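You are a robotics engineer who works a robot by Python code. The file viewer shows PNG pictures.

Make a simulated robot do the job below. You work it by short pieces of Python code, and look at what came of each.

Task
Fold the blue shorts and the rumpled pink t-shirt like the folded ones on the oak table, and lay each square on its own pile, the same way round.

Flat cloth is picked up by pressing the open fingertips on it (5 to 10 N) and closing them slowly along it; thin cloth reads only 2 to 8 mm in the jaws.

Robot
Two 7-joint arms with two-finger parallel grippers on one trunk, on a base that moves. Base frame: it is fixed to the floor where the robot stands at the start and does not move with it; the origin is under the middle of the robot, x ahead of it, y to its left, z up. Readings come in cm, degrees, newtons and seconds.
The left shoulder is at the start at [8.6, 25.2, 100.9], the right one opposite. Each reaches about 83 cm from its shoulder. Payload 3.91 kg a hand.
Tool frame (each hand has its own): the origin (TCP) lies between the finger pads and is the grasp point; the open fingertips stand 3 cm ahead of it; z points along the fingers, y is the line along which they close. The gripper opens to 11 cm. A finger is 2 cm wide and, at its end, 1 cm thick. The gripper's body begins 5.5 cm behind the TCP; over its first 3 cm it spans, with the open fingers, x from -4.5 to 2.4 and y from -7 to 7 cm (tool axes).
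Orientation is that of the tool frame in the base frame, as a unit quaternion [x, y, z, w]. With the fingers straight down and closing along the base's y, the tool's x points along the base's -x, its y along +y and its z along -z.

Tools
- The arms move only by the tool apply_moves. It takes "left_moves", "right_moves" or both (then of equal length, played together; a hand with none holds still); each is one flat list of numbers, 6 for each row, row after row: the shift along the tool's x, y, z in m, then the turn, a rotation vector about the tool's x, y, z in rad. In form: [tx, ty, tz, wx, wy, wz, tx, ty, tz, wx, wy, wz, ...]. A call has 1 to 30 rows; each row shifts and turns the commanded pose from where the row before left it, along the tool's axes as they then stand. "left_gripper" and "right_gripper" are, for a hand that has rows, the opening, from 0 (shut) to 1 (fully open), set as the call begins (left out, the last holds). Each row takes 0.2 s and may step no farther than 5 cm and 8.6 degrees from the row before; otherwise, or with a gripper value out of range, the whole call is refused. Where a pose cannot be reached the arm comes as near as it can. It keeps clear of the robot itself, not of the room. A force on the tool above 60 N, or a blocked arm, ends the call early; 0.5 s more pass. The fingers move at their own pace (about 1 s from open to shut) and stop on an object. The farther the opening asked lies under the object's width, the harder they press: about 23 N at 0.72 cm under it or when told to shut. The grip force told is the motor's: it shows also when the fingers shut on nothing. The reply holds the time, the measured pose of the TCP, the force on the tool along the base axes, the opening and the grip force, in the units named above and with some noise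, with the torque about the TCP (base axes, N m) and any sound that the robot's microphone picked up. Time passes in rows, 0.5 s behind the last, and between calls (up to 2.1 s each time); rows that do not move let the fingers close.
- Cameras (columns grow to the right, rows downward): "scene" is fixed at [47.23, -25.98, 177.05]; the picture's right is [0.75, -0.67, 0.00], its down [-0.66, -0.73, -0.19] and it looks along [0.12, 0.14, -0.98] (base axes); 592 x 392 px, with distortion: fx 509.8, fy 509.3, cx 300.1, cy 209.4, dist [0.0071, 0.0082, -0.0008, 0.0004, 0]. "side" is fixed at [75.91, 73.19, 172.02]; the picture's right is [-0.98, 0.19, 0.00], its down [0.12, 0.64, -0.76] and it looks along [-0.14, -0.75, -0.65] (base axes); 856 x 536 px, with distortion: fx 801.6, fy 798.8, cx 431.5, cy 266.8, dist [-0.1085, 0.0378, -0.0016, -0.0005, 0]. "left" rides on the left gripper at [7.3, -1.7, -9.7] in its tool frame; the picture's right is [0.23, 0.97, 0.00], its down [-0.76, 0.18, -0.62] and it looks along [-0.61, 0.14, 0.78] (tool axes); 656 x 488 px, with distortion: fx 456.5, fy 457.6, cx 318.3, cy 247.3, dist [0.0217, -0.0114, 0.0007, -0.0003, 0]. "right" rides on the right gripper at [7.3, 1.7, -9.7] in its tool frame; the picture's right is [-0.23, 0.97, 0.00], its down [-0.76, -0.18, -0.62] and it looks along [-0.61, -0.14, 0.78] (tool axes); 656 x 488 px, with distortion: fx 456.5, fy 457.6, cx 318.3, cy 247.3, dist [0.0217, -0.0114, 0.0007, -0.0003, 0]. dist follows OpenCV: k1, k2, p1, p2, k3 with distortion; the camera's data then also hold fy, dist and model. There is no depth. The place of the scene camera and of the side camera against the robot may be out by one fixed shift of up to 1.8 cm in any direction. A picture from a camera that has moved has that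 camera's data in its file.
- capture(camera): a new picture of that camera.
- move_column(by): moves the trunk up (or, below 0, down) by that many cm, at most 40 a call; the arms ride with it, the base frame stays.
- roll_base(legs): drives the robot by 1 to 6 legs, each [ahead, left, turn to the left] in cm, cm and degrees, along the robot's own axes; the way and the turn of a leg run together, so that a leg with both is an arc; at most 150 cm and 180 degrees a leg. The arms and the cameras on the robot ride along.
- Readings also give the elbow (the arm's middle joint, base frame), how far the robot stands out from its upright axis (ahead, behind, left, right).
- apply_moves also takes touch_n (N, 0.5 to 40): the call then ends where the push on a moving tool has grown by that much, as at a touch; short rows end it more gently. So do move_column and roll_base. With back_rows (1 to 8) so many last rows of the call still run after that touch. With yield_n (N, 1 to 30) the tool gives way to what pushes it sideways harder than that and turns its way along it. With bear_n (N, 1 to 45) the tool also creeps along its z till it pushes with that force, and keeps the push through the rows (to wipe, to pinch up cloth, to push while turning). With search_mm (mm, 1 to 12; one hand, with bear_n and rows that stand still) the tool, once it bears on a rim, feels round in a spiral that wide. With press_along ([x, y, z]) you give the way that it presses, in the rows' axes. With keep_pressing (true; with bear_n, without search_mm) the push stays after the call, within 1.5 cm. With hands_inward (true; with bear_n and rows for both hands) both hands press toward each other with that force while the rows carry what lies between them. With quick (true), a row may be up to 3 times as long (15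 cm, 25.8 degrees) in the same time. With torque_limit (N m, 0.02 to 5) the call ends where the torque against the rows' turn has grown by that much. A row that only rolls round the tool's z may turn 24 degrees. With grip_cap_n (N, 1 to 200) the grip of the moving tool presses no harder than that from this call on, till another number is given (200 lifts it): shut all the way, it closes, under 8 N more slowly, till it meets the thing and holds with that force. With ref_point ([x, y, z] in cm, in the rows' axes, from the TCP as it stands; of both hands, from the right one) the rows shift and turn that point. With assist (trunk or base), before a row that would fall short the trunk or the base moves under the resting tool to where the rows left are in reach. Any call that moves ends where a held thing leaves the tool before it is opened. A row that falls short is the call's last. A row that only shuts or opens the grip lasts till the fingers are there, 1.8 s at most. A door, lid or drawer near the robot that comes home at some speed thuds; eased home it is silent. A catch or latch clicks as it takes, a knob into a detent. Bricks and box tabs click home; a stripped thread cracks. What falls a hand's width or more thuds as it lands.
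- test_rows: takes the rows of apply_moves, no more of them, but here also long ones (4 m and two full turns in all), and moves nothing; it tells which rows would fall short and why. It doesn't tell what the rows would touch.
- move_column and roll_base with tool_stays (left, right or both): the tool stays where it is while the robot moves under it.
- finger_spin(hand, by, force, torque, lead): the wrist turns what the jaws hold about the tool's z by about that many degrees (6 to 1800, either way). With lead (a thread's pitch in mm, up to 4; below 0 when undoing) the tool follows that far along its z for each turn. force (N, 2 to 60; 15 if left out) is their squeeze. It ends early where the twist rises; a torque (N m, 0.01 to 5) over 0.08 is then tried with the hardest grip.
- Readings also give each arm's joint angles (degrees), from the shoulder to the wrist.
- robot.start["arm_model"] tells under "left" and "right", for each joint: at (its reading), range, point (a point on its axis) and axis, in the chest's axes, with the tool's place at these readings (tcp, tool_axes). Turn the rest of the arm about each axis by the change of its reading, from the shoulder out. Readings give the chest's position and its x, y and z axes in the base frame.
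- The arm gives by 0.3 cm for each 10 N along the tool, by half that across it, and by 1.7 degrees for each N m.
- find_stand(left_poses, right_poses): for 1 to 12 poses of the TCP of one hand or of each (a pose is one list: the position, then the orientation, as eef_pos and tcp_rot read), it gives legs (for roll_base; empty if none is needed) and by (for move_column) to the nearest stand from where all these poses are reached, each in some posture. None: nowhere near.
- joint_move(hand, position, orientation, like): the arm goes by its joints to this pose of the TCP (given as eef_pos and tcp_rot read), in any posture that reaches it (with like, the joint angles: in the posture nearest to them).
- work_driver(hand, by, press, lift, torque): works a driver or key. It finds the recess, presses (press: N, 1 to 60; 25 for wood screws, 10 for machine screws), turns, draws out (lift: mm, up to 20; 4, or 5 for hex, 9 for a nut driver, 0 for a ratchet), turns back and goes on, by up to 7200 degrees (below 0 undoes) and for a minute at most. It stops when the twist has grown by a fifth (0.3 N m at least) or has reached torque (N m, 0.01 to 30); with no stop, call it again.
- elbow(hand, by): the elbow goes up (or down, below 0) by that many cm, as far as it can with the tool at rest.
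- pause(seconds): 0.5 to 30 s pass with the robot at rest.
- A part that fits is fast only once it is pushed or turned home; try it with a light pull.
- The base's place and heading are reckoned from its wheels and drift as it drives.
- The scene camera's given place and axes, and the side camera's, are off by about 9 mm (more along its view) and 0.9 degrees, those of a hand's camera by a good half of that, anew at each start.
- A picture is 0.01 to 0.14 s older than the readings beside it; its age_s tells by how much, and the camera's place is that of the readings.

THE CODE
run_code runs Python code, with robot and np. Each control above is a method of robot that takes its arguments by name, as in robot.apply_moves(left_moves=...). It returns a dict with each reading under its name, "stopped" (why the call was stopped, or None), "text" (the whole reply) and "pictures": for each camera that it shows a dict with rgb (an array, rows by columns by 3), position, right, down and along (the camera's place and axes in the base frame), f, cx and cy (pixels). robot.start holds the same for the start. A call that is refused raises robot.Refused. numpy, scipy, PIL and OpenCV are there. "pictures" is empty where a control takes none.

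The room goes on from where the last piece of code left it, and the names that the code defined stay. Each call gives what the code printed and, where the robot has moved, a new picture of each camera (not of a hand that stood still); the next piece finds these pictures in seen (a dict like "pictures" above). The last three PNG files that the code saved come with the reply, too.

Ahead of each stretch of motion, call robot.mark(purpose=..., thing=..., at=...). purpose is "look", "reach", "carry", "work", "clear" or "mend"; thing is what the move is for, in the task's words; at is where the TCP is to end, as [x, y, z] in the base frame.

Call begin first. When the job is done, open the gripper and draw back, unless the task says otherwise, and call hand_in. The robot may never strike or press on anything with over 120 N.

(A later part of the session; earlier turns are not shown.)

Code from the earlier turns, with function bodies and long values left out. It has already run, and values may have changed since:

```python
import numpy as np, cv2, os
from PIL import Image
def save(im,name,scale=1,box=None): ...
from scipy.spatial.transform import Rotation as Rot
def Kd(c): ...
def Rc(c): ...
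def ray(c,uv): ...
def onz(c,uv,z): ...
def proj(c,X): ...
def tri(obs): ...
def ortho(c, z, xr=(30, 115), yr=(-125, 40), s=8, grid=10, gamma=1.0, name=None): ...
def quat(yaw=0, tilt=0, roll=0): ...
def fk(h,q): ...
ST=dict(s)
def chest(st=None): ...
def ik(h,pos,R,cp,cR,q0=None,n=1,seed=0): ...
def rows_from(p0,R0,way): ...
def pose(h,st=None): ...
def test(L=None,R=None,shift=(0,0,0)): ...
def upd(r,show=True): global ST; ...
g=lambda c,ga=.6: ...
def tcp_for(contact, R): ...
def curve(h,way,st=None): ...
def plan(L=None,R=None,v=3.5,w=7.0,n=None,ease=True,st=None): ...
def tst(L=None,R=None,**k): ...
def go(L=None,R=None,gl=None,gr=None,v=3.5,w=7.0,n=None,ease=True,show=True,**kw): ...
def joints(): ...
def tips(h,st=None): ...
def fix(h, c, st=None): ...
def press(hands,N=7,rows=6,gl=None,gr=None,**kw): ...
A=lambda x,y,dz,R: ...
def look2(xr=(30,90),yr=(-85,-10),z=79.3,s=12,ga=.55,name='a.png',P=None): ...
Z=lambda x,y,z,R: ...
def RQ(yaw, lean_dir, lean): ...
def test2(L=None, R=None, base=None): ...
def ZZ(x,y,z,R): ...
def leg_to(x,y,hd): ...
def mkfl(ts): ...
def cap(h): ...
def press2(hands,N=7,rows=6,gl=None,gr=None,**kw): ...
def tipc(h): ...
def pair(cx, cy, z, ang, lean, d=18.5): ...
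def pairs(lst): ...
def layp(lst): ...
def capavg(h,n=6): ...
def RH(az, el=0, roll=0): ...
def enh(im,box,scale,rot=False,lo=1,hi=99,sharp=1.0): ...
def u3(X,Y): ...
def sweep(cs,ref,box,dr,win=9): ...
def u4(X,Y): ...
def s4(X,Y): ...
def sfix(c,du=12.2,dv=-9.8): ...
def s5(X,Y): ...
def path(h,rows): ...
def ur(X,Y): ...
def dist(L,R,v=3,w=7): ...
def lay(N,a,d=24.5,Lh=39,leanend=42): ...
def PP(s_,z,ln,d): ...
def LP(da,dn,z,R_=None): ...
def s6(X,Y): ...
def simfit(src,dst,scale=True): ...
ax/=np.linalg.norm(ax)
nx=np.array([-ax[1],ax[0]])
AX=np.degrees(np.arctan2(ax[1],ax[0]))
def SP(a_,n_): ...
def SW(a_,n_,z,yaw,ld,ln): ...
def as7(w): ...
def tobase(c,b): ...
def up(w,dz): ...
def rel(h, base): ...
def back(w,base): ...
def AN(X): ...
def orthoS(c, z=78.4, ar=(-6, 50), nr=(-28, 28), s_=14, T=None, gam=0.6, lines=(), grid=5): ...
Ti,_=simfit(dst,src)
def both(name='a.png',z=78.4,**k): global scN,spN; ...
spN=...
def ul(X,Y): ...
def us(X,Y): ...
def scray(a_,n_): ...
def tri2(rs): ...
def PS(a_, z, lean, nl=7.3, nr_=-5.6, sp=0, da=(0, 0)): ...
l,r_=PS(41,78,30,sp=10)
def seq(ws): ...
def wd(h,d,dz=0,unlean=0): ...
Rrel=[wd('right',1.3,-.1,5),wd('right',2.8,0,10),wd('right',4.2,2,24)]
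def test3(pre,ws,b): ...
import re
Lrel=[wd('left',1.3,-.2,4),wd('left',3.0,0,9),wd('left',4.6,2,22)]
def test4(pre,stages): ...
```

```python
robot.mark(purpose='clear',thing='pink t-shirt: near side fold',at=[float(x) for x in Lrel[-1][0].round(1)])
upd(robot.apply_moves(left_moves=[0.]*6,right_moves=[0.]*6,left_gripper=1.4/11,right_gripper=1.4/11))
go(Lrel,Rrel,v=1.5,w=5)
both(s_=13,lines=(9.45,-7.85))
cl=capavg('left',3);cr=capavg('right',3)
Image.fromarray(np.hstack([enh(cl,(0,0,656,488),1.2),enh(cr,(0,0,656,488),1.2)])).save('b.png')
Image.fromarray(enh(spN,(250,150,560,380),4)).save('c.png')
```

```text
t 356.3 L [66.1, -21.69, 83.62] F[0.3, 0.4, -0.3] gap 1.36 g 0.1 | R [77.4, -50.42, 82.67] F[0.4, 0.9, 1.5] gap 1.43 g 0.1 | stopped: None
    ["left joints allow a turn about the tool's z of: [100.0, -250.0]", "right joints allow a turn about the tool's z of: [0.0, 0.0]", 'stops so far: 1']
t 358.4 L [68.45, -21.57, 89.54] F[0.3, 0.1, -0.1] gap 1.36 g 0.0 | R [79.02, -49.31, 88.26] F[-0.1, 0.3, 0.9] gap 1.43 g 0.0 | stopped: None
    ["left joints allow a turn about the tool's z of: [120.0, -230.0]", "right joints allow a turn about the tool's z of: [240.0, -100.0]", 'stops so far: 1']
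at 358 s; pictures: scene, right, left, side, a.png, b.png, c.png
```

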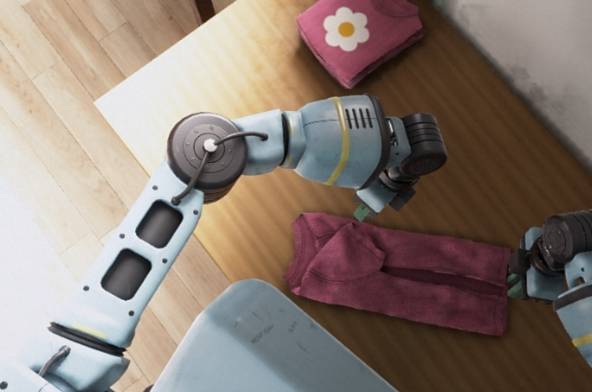

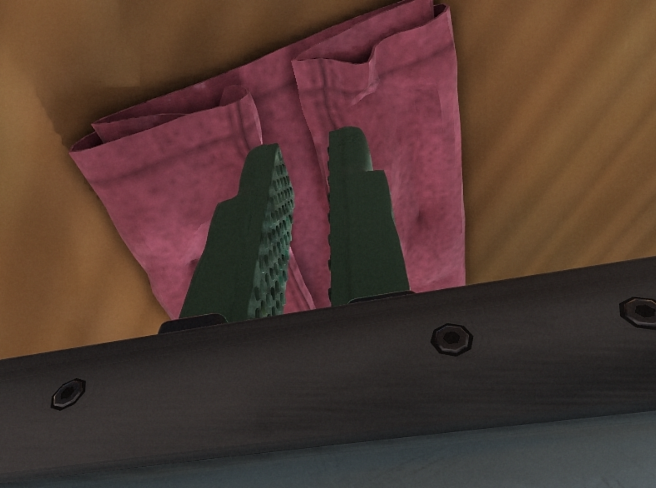

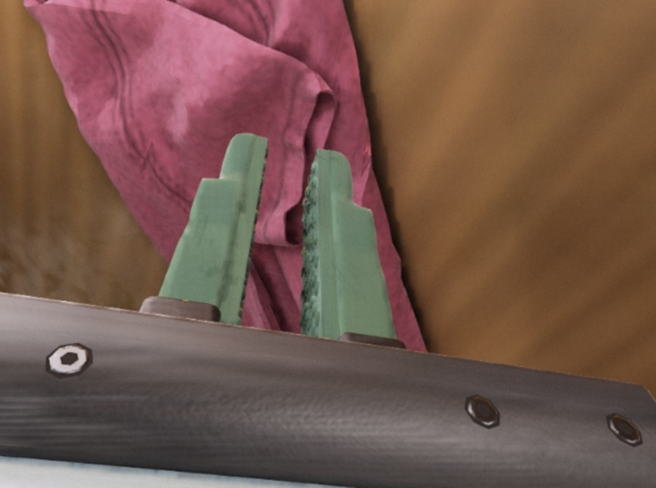

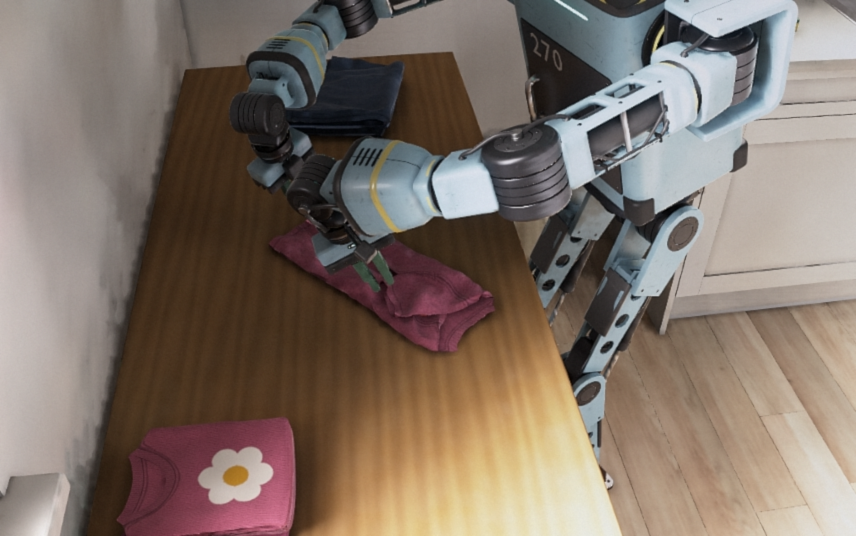

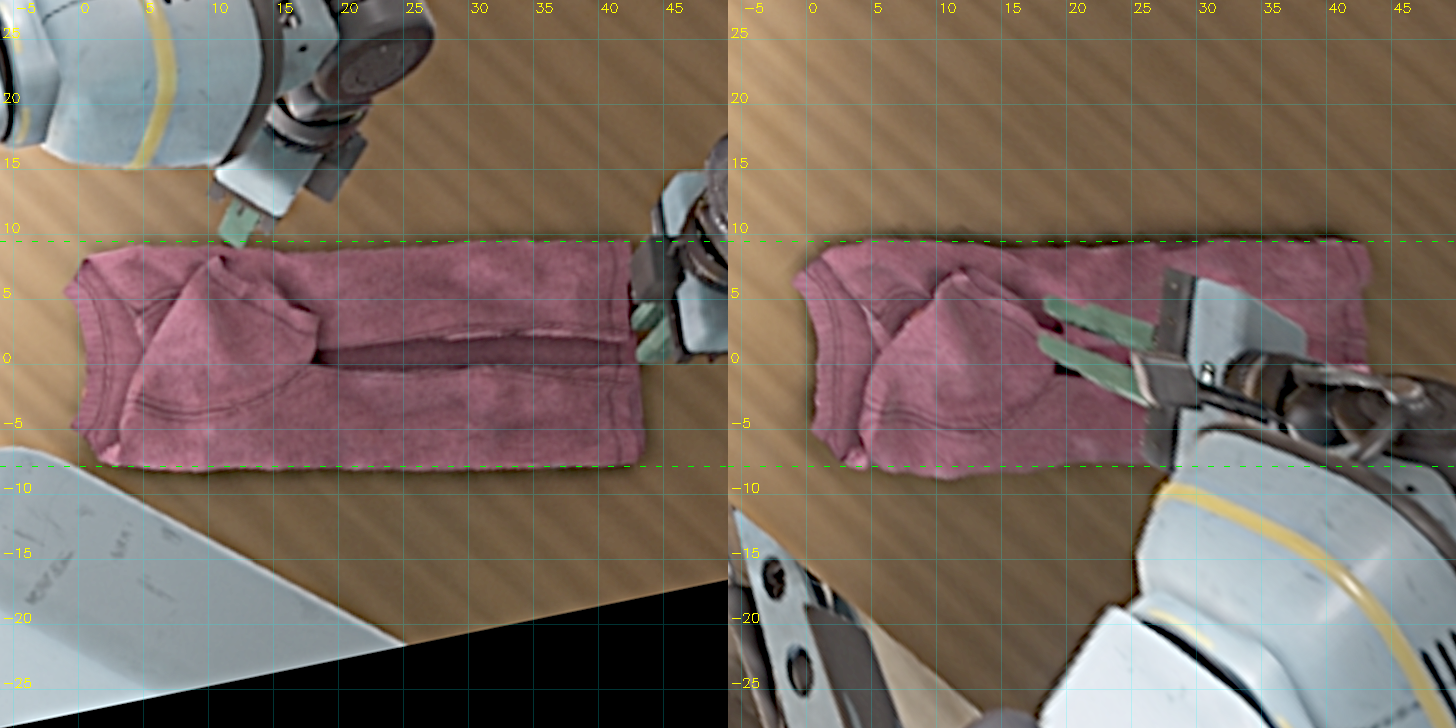

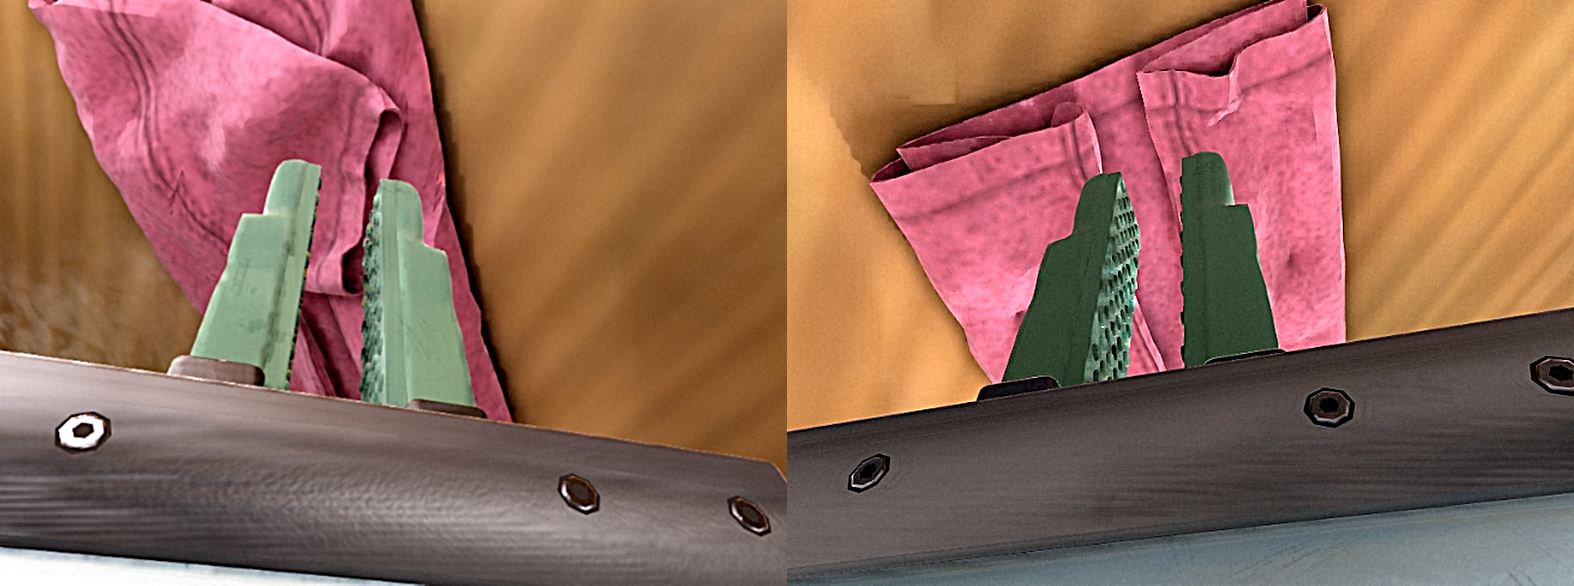

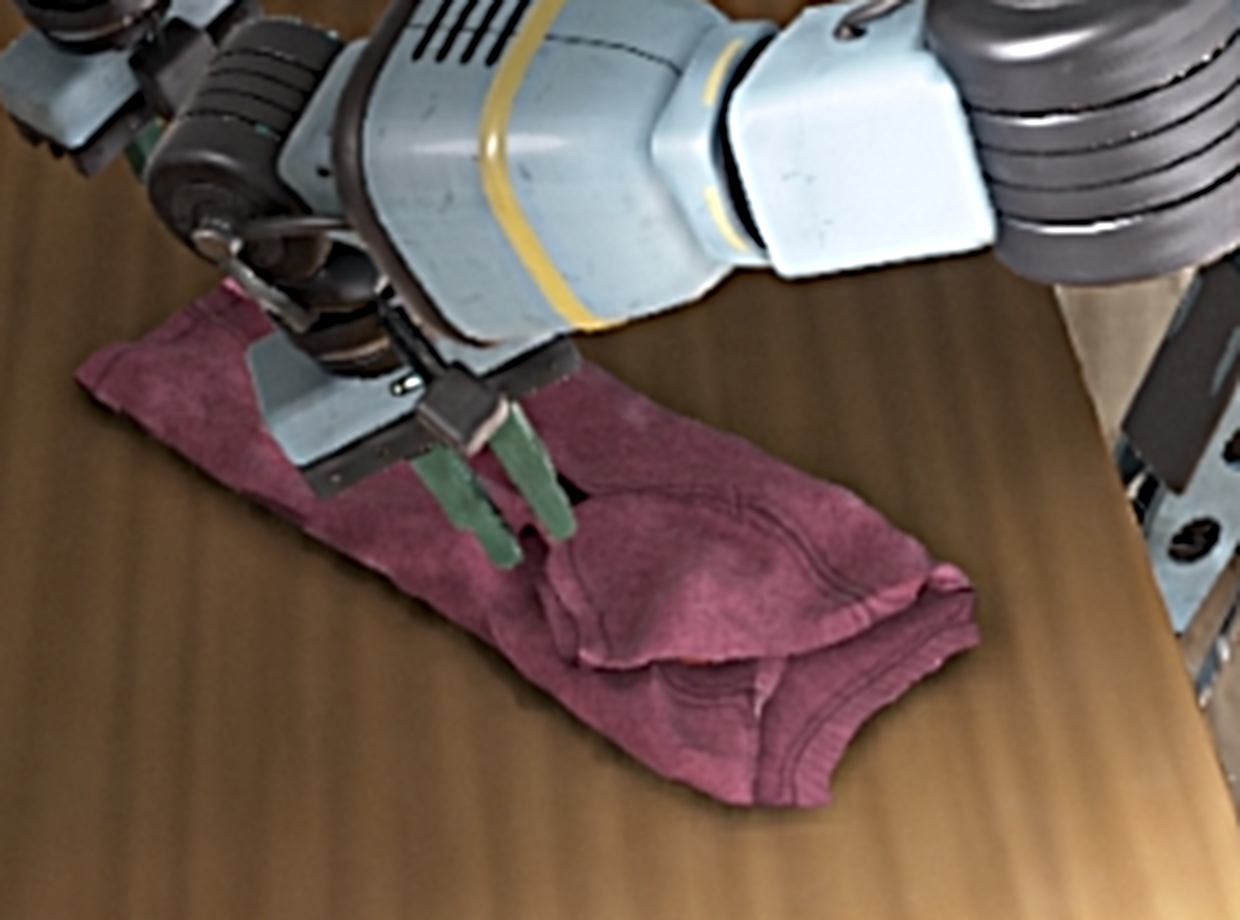

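```python
def shortinfo(t):
    return re.sub(r'; (with assist|no clear|another post|the last pose)[^)]*\)',')',t)
res=[]
for bx in(24,26.5):
  for by in(-14,-18,-22,-26,-30):
    for hd in(-20,-28,-36,-44):
        b=(bx,by,hd)
        s1=[PS(32,90,0,nl=11,nr_=-9),PS(41,84,-5),PS(41,78.4,-5),PS(32,90,5),PS(20,95,12),PS(10,88,20),PS(3,81.5,28)]
        t=test4(([],[]),[(s1,b)])
        m=re.findall(r'(left|right) : row ([\d, ]+) \(row \d+: ([^;]*); short by ([\d.]+)',t)
        print(b,[(x[0][0],x[1],x[2][8:14],x[3]) for x in m] or t)
```

```text
(24, -14, -20) [('l', '1, 2, 3, 4', 'is str', '0.6')]
(24, -14, -28) [('l', '2, 3, 4', 'is str', '8.4'), ('r', '3', 'is str', '2.6')]
(24, -14, -36) [('l', '2, 3, 4', 'is str', '4.9'), ('r', '2, 3, 4', 'is str', '2.6')]
(24, -14, -44) [('l', '2, 3', 'is str', '1.5'), ('r', '2, 3, 4', 'would ', '6.0')]
(24, -18, -20) [('l', '2, 3, 4', 'is str', '9.0')]
(24, -18, -28) [('l', '2, 3, 4', 'is str', '5.4')]
(24, -18, -36) [('l', '2, 3', 'is str', '2.0'), ('r', '2, 3, 7', 'is str', '1.6')]
(24, -18, -44) [('l', '3, 6, 7', 'is str', '0.6'), ('r', '2, 3, 4, 7', 'would ', '5.5')]
(24, -22, -20) [('l', '2, 3, 4', 'is str', '6.2')]
(24, -22, -28) [('l', '2, 3, 4', 'is str', '2.6'), ('r', '7', 'would ', '3.7')]
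(24, -22, -36) [('l', '3, 7', 'is str', '2.4'), ('r', '2, 3, 7', 'is str', '1.0')]
(24, -22, -44) [('l', '6, 7', 'at its', '4.9'), ('r', '2, 3, 4, 6, 7', 'would ', '5.4')]
(24, -26, -20) [('l', '2, 3, 4', 'is str', '3.4'), ('r', '7', 'would ', '5.0')]
(24, -26, -28) [('l', '3', 'is str', '4.7'), ('r', '7', 'would ', '8.7')]
(24, -26, -36) [('l', '6, 7', 'at its', '2.5'), ('r', '2, 3, 6, 7', 'is str', '0.7')]
(24, -26, -44) [('l', '6, 7', 'at its', '7.9'), ('r', '2, 3, 4, 6, 7', 'would ', '6.2')]
(24, -30, -20) [('l', '2, 3', 'is str', '0.8'), ('r', '7', 'would ', '9.6')]
(24, -30, -28) [('r', '6, 7', 'would ', '4.2')]
(24, -30, -36) [('l', '6, 7', 'at its', '5.3'), ('r', '2, 3, 4, 6, 7', 'would ', '1.2')]
(24, -30, -44) [('l', '6, 7', 'at its', '10.3'), ('r', '2, 3, 4, 5, 6, 7', 'would ', '7.7')]
(26.5, -14, -20) [('l', '2, 3, 4', 'is str', '10.3')]
(26.5, -14, -28) [('l', '2, 3, 4', 'is str', '6.7')]
(26.5, -14, -36) [('l', '2, 3, 4', 'is str', '3.3'), ('r', '2, 3', 'is str', '0.3')]
(26.5, -14, -44) [('l', '3, 7', 'is str', '5.2'), ('r', '2, 3, 4', 'is str', '3.6')]
(26.5, -18, -20) [('l', '2, 3, 4', 'is str', '7.3')]
(26.5, -18, -28) [('l', '2, 3, 4', 'is str', '3.8')]
(26.5, -18, -36) [('l', '2, 3, 7', 'is str', '0.4'), ('r', '3', 'is str', '2.7')]
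(26.5, -18, -44) [('l', '6, 7', 'at its', '4.1'), ('r', '2, 3, 4, 7', 'is str', '2.9')]
(26.5, -22, -20) [('l', '2, 3, 4', 'is str', '4.3')]
(26.5, -22, -28) [('l', '2, 3', 'is str', '0.9'), ('r', '7', 'would ', '3.7')]
(26.5, -22, -36) [('l', '6, 7', 'at its', '2.8'), ('r', '3, 7', 'would ', '0.6')]
(26.5, -22, -44) [('l', '6, 7', 'at its', '7.8'), ('r', '2, 3, 4, 6, 7', 'would ', '2.7')]
(26.5, -26, -20) [('l', '2, 3', 'is str', '1.5'), ('r', '7', 'would ', '4.8')]
(26.5, -26, -28) [('l', '7', 'at its', '10.0'), ('r', '7', 'would ', '8.7')]
(26.5, -26, -36) [('l', '6, 7', 'at its', '6.1'), ('r', '6, 7', 'would ', '3.0')]
(26.5, -26, -44) [('l', '6, 7', 'at its', '10.8'), ('r', '2, 3, 4, 6, 7', 'would ', '3.0')]
(26.5, -30, -20) [('l', '3', 'is str', '1.6'), ('r', '7', 'would ', '9.6')]
(26.5, -30, -28) [('l', '6, 7', 'at its', '3.2'), ('r', '6, 7', 'would ', '3.9')]
(26.5, -30, -36) [('l', '6, 7', 'at its', '9.0'), ('r', '6, 7', 'would ', '9.1')]
(26.5, -30, -44) [('l', '5, 6, 7', 'at its', '0.6'), ('r', '2, 3, 4, 5, 6, 7', 'would ', '4.1')]
at 358 s; pictures: scene, side
```

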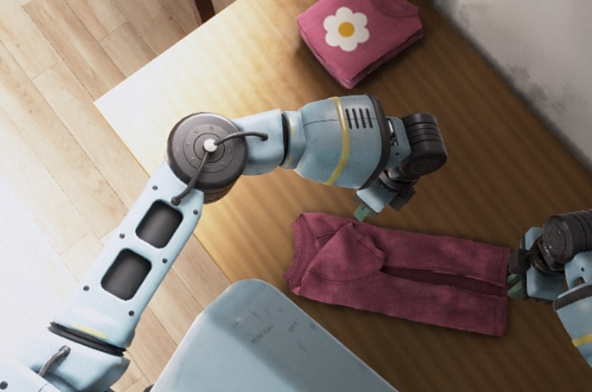

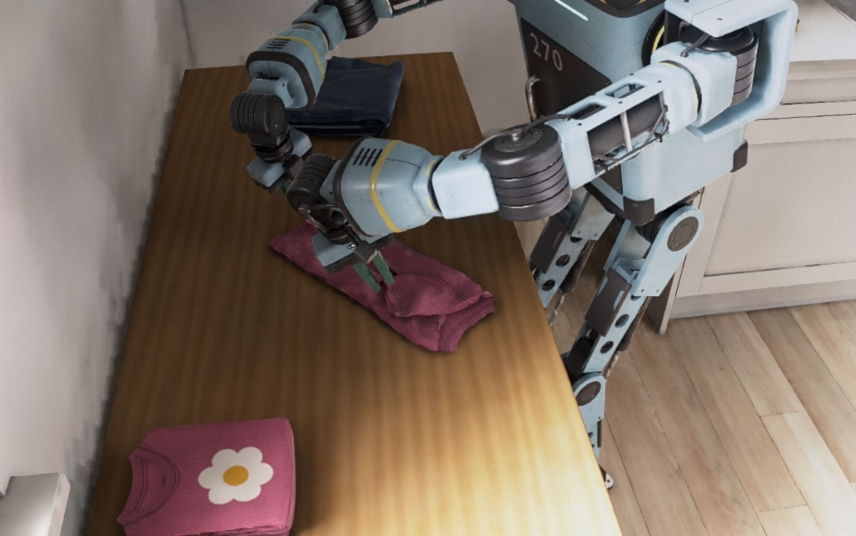

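```python
cr=capavg('right',8);cl=capavg('left',8)
Image.fromarray(np.hstack([orthoS(cr,78.3,ar=(28,48),nr=(-12,14),s_=30,grid=2),orthoS(scN,78.3,ar=(28,48),nr=(-12,14),s_=30,grid=2,T=Ti)])).save('a.png')
for b1 in[(25,-32,-26),(25.5,-31,-28),(25,-34,-24),(26,-33,-26)]:
  for D in(13,16):
    b2=(b1[0]-D*ax[0],b1[1]-D*ax[1],b1[2])
    s1=[PS(38,88,0,nl=9,nr_=-7),PS(41.3,83,-6),PS(41.3,78.2,-6),PS(36,85,0),PS(29,92,10)]
    s2=[PS(9,87,25),PS(3,81.5,38),PS(0,85,30),PS(10,90,10),PS(20,85,-10,nl=6.8,nr_=-5.2),PS(19.5,78.5,-10,nl=6.8,nr_=-5.2),PS(14,102,5,nl=6.8,nr_=-5.2)]
    print(b1,D,np.round(b2,1),test4(([],[]),[(s1,b1),(s2,b2)]))
```

```text
(25, -32, -26) 13 [ 17.3 -21.5 -26. ] right : row 7, 8 (row 7: the arm would meet the robot's body; short by 5.5 cm and 8.0 degrees)
(25, -32, -26) 16 [ 15.5 -19.1 -26. ] right : row 7, 8 (row 7: the arm would meet the robot's body; short by 3.3 cm and 5.0 degrees)
(25.5, -31, -28) 13 [ 17.8 -20.5 -28. ] right : row 7, 8 (row 7: the arm would meet the robot's body; short by 5.5 cm and 8.0 degrees)
(25.5, -31, -28) 16 [ 16.  -18.1 -28. ] right : row 7, 8 (row 7: the arm would meet the robot's body; short by 3.2 cm and 5.0 degrees)
(25, -34, -24) 13 [ 17.3 -23.5 -24. ] right : row 7, 8, 9 (row 7: the arm would meet the robot's body; short by 6.6 cm and 9.0 degrees)
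(25, -34, -24) 16 [ 15.5 -21.1 -24. ] right : row 7, 8 (row 7: the arm would meet the robot's body; short by 4.4 cm and 6.0 degrees)
(26, -33, -26) 13 [ 18.3 -22.5 -26. ] right : row 7, 8, 9 (row 7: the arm would meet the robot's body; short by 6.5 cm and 9.0 degrees)
(26, -33, -26) 16 [ 16.5 -20.1 -26. ] right : row 7, 8 (row 7: the arm would meet the robot's body; short by 4.4 cm and 6.0 degrees)
at 358 s; pictures: scene, side, a.png
```

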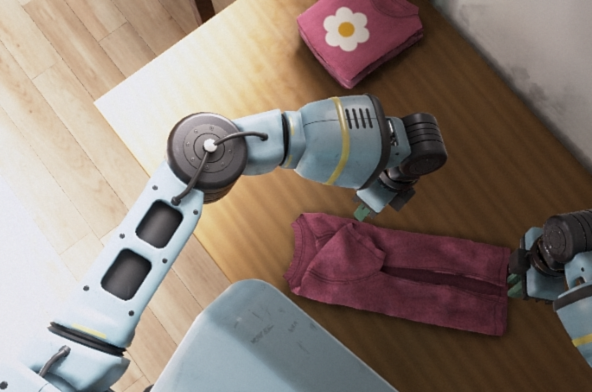

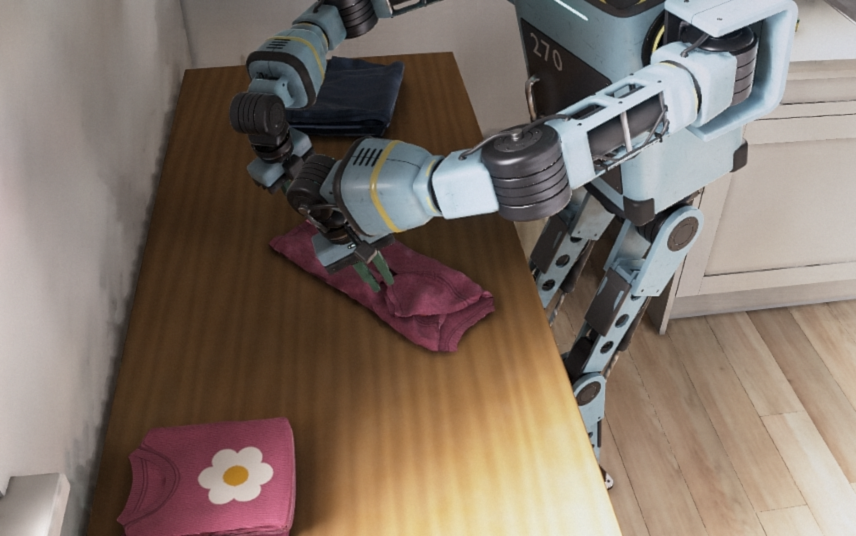

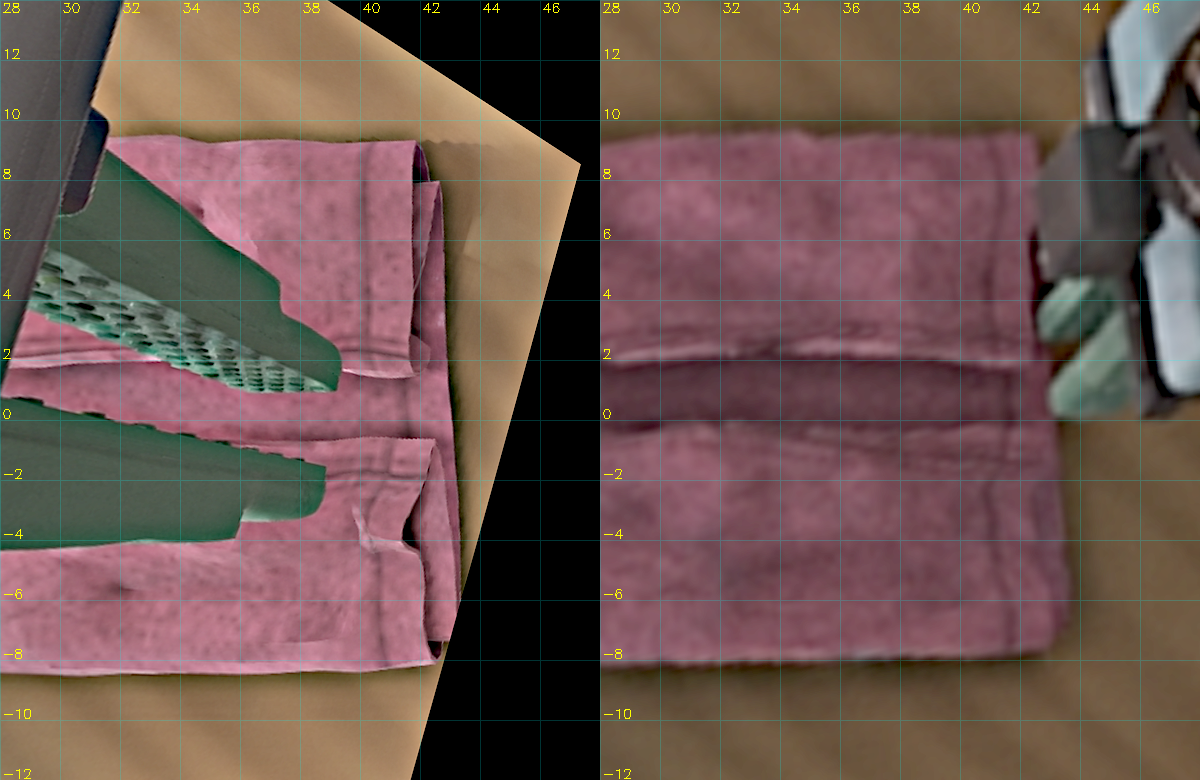

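```python
for b1 in[(25,-32,-26),(25,-30,-28),(25,-33,-22),(24,-31,-27)]:
  for D in(17,19,21):
    b2=(b1[0]-D*ax[0],b1[1]-D*ax[1],b1[2])
    s1=[PS(38,88,0,nl=9,nr_=-7),PS(41.3,83,-6),PS(41.3,78.2,-6),PS(36,85,0),PS(31,91,10)]
    s2=[PS(8,86,25,sp=3),PS(3,81.5,36,sp=6),PS(0,85,28,sp=6),PS(10,90,10),PS(20,85,-10,nl=6.8,nr_=-5.2),PS(19.5,78.5,-10,nl=6.8,nr_=-5.2),PS(14,102,5,nl=6.8,nr_=-5.2)]
    print(b1,D,np.round(b2,1),test4(([],[]),[(s1,b1),(s2,b2)]))
```

```text
(25, -32, -26) 17 [ 15.  -18.3 -26. ] every row is in reach
(25, -32, -26) 19 [ 13.8 -16.7 -26. ] every row is in reach
(25, -32, -26) 21 [ 12.6 -15.1 -26. ] every row is in reach
(25, -30, -28) 17 [ 15.  -16.3 -28. ] every row is in reach
(25, -30, -28) 19 [ 13.8 -14.7 -28. ] every row is in reach
(25, -30, -28) 21 [ 12.6 -13.1 -28. ] every row is in reach
(25, -33, -22) 17 [ 15.  -19.3 -22. ] every row is in reach
(25, -33, -22) 19 [ 13.8 -17.7 -22. ] every row is in reach
(25, -33, -22) 21 [ 12.6 -16.1 -22. ] left : row 11 (row 11: the arm is stretched; short by 0.6 cm and 0.0 degrees)
(24, -31, -27) 17 [ 14.  -17.3 -27. ] every row is in reach
(24, -31, -27) 19 [ 12.8 -15.7 -27. ] every row is in reach
(24, -31, -27) 21 [ 11.6 -14.1 -27. ] every row is in reach
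at 358 s; pictures: scene, side
```

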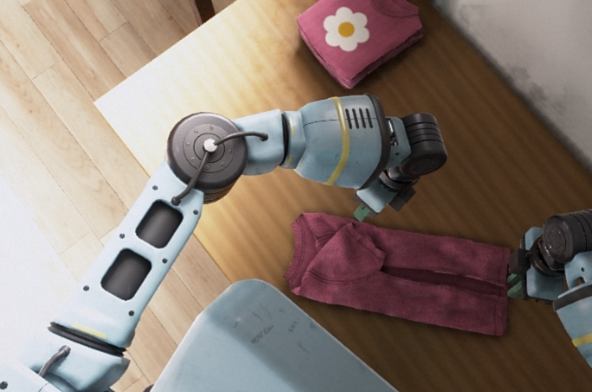

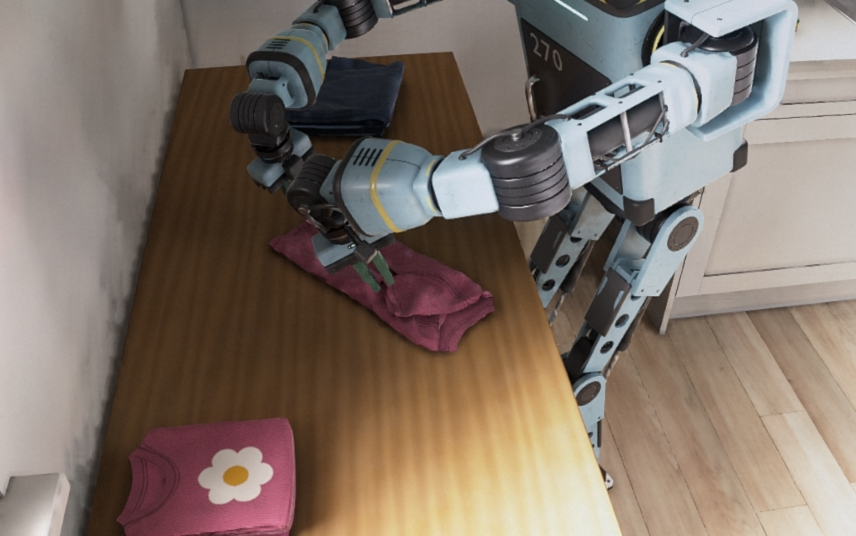

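```python
B1=(24.5,-31.5,-26.5)
tl,tr=PS(39.5,87.5,-4,nl=8,nr_=-6.8)
robot.mark(purpose='reach',thing='pink t-shirt: hem corners',at=[float(x) for x in PS(41,78.4,-6)[0][0].round(1)])
L=[back(tl,B1)];Rr=[back(tr,B1)]
t=tst(L,Rr,v=3.5,w=7);print(t,L[0][0],Rr[0][0],leg_to(*B1))
if 'short' not in t:
    go(L,Rr,gl=5,gr=5,v=3.5,w=7)
    r=upd(robot.roll_base(legs=[leg_to(*B1)]));print(ST['robot x, y, heading'])
    for h in('left','right'): print(h,AN(tipc(h)[:2]),tipc(h)[2])
    cr=capavg('right',6);cl=capavg('left',6);scN=capavg('scene',8)
    Image.fromarray(np.hstack([orthoS(c,78.3,ar=(32,48),nr=(-12,14),s_=28,grid=2,T=T_) for c,T_ in((cl,None),(cr,None),(scN,Ti))])).save('a.png')
```

```text
10 rows: every row is in reach [ 76.32 -13.7   90.49] [ 73.14 -28.15  90.49] [-0.5131137769493012, 11.423373140831728, -41.4]
t 360.8 L [76.26, -13.76, 90.57] F[0.4, 0.1, -0.2] gap 4.96 g 0.0 | R [73.15, -28.15, 90.5] F[-0.2, -0.4, 0.7] gap 5.05 g 0.0 | stopped: None
    ["left joints allow a turn about the tool's z of: [90.0, -250.0]", "right joints allow a turn about the tool's z of: [180.0, -170.0]", 'stops so far: 1']
t 362.9 L [82.98, -43.89, 90.57] F[0.3, -0.3, -0.4] gap 4.96 g 0.0 | R [71.09, -52.68, 90.49] F[-0.1, 0.0, 0.4] gap 5.05 g 0.1 | stopped: None
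    ['stops so far: 1']
[24.65, -31.02, -26.7]
left [39.03  8.33] 87.57731677330297
right [39.09 -6.46] 87.49826219003036
at 363 s; pictures: scene, right, left, side, a.png
```

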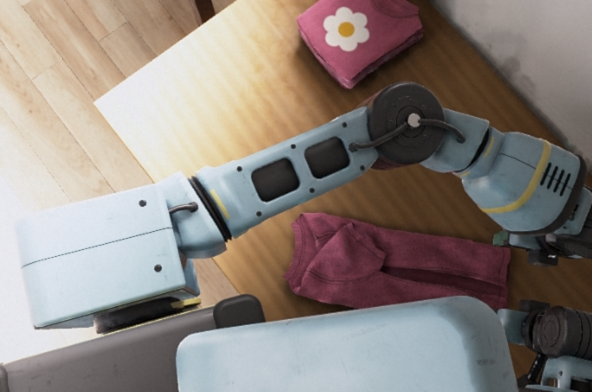

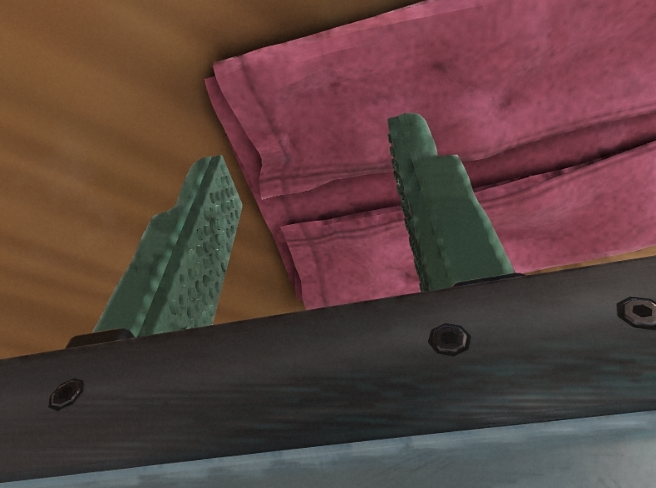

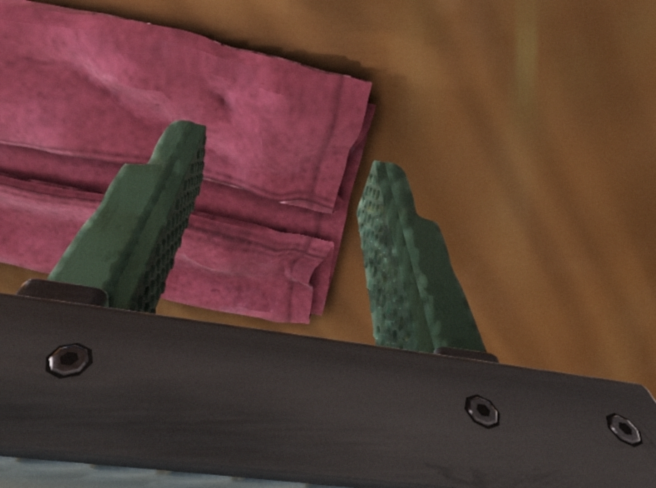

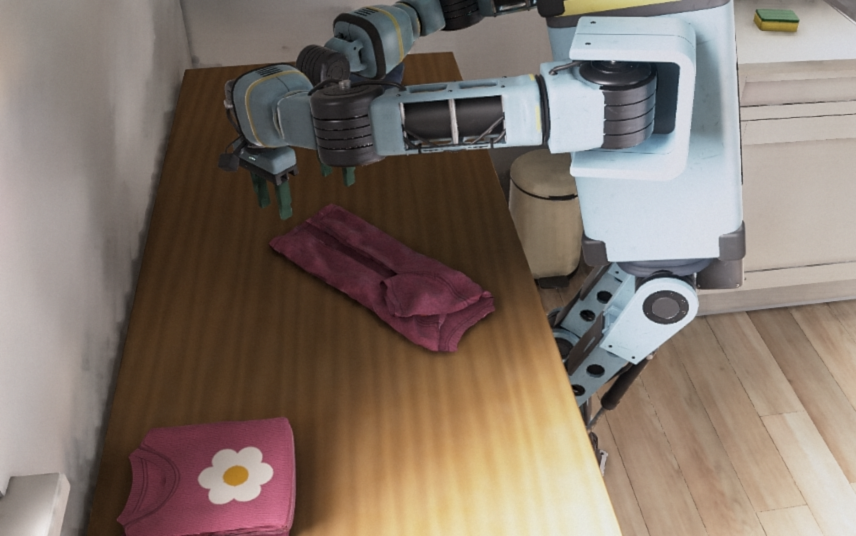

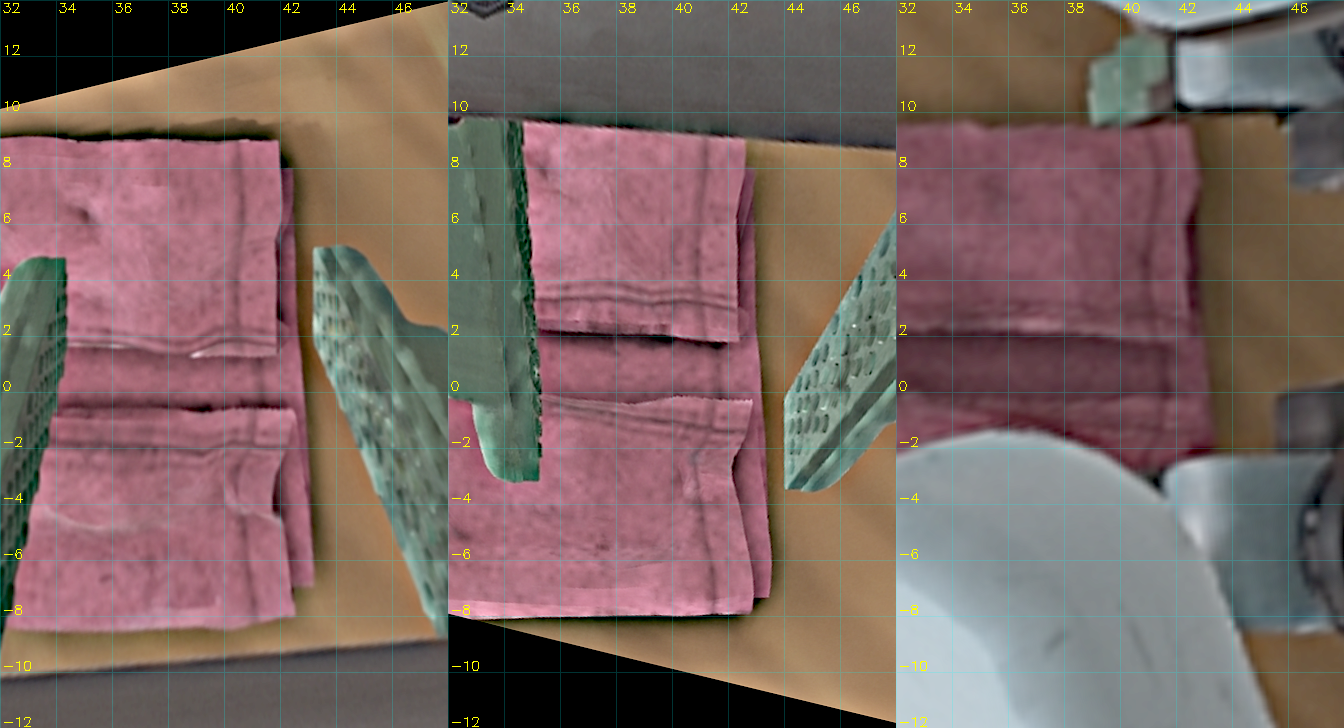

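```python
def PS2(al,ar_,zl,zr,lean,nl,nr_,sp=0):
    return PS(al,zl,lean,nl=nl,sp=sp)[0],PS(ar_,zr,lean,nr_=nr_,sp=sp)[1]
ws=[PS2(40.5,41.6,81.5,81.8,-6,6.7,-5.6),PS2(40.5,41.6,78.8,79.1,-6,6.7,-5.6)]
L,Rr=seq(ws);t=tst(L,Rr,v=2.2);print(t)
if 'short' not in t:
    go(L,Rr,v=2.2)
    press2(['left','right'],6,rows=4)
    for h in('left','right'): print(h,AN(tipc(h)[:2]),tipc(h)[2])
    cl=capavg('left',3);cr=capavg('right',3)
    Image.fromarray(np.hstack([enh(cl,(0,0,656,488),1.2),enh(cr,(0,0,656,488),1.2)])).save('b.png')
```

```text
7 rows: every row is in reach
t 364.7 L [82.55, -46.03, 81.74] F[0.4, 0.1, 0.1] gap 4.96 g 0.1 | R [73.32, -54.23, 82.13] F[-0.1, 0.0, 0.5] gap 5.05 g 0.1 | stopped: None
    ["left joints allow a turn about the tool's z of: [80.0, -250.0]", "right joints allow a turn about the tool's z of: [190.0, -150.0]", 'stops so far: 1']
t 365.9 L [82.58, -46.05, 81.0] F[-0.1, 0.4, 3.7] gap 4.93 g 0.0 | R [73.3, -54.12, 81.42] F[-0.9, -0.4, 5.8] gap 5.02 g 0.1 | stopped: None
    ["left joints allow a turn about the tool's z of: [80.0, -250.0]", "right joints allow a turn about the tool's z of: [190.0, -150.0]", 'stops so far: 1']
left [40.44  6.7 ] 78.0163390528346
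right [41.49 -5.55] 78.4336914354999
at 366 s; pictures: scene, right, left, side, b.png
```

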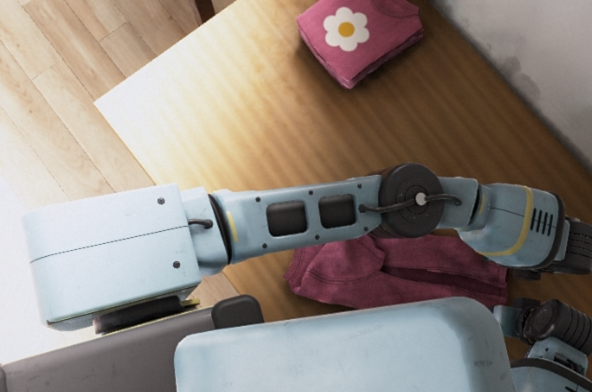

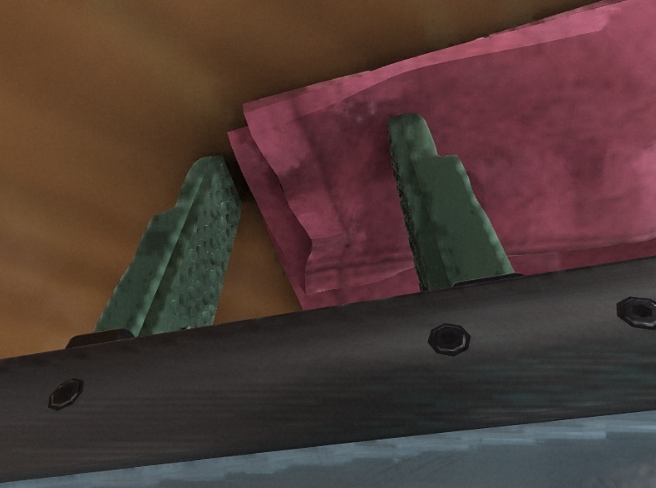

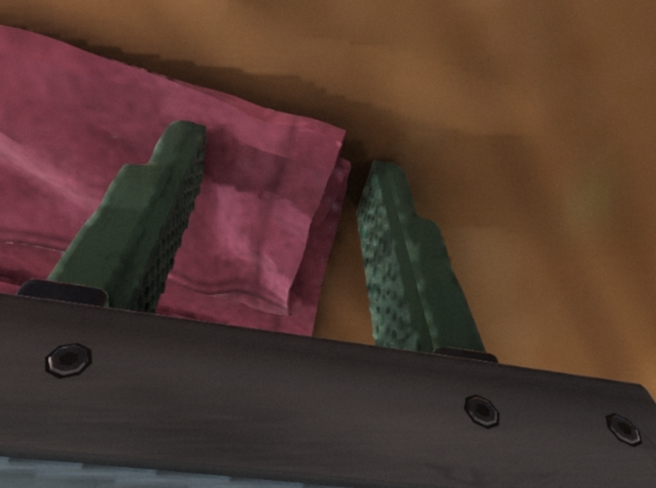

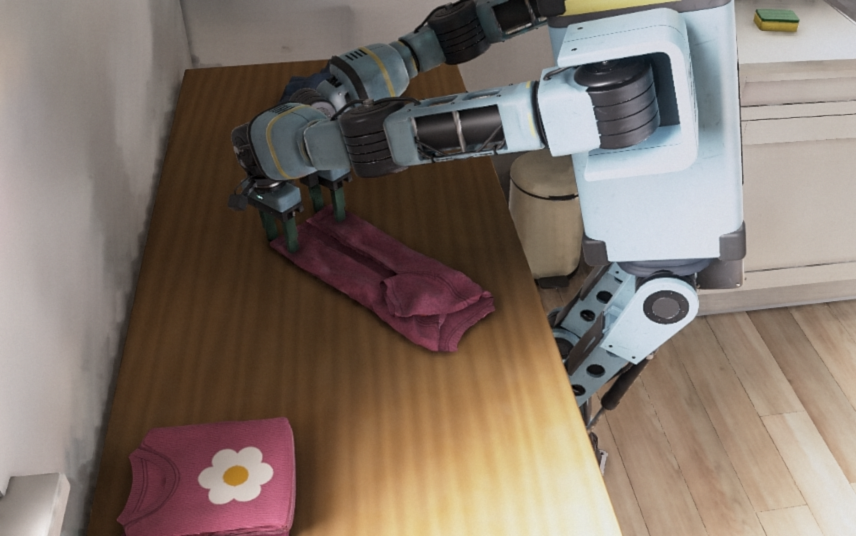

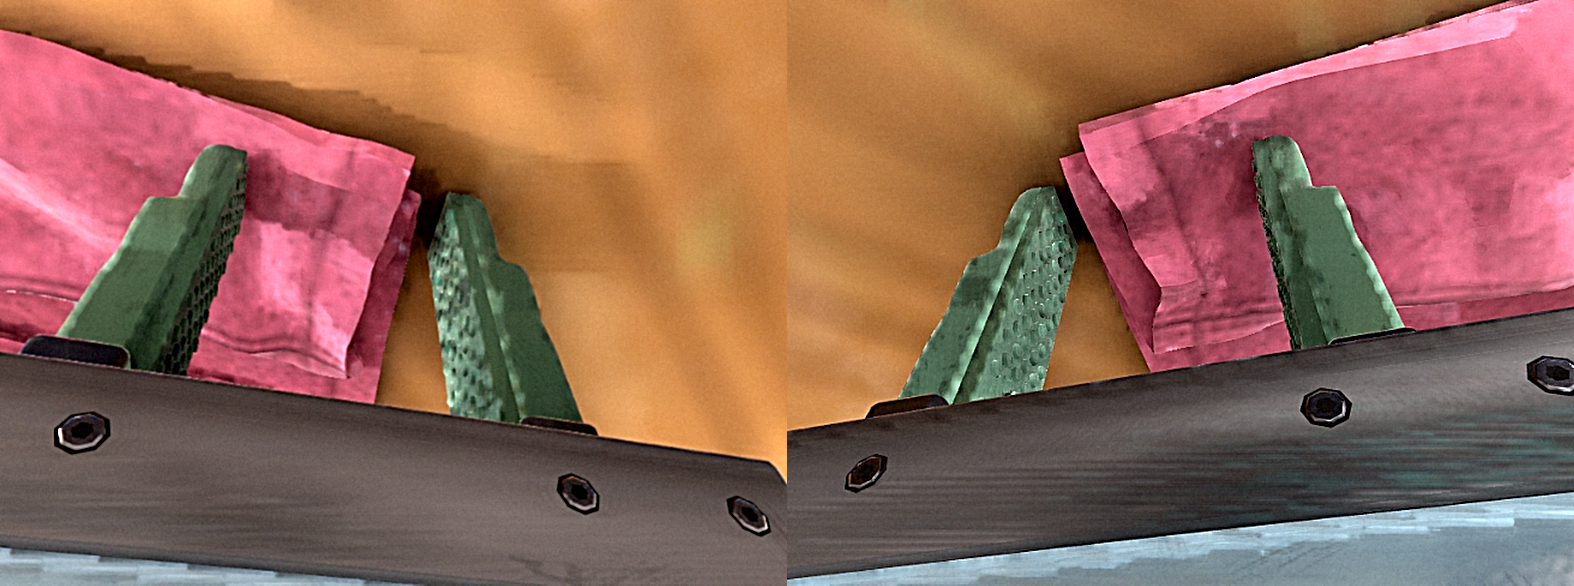

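```python
def shiftrows(h,vec,k=3,z=4):
    d=pose(h)[1].inv().apply(vec)/100/k
    return [float(d[0]),float(d[1]),0.,0,0,0]*k+[0.]*6*z
v_=np.r_[-1.6*ax,0]
r=upd(robot.apply_moves(left_moves=shiftrows('left',v_),right_moves=shiftrows('right',v_),left_gripper=0,right_gripper=0,bear_n=6,grip_cap_n=200))
for h in('left','right'): print(h,AN(tipc(h)[:2]),tipc(h)[2])
cl=capavg('left',3);cr=capavg('right',3)
Image.fromarray(np.hstack([enh(cl,(0,0,656,488),1.2),enh(cr,(0,0,656,488),1.2)])).save('b.png')
Image.fromarray(enh(capavg('side',6),(240,150,520,370),4)).save('c.png')
```

```text
t 367.5 L [81.59, -44.79, 81.02] F[1.0, -1.0, 6.6] gap 0.59 g 20.3 | R [72.37, -52.85, 81.38] F[0.6, -1.1, 6.0] gap 0.65 g 11.4 | stopped: None
    ["left joints allow a turn about the tool's z of: [90.0, -250.0]", "right joints allow a turn about the tool's z of: [190.0, -150.0]", 'stops so far: 1']
left [38.84  6.66] 78.03536181269389
right [39.9  -5.54] 78.3953522471152
at 368 s; pictures: scene, right, left, side, b.png, c.png
```

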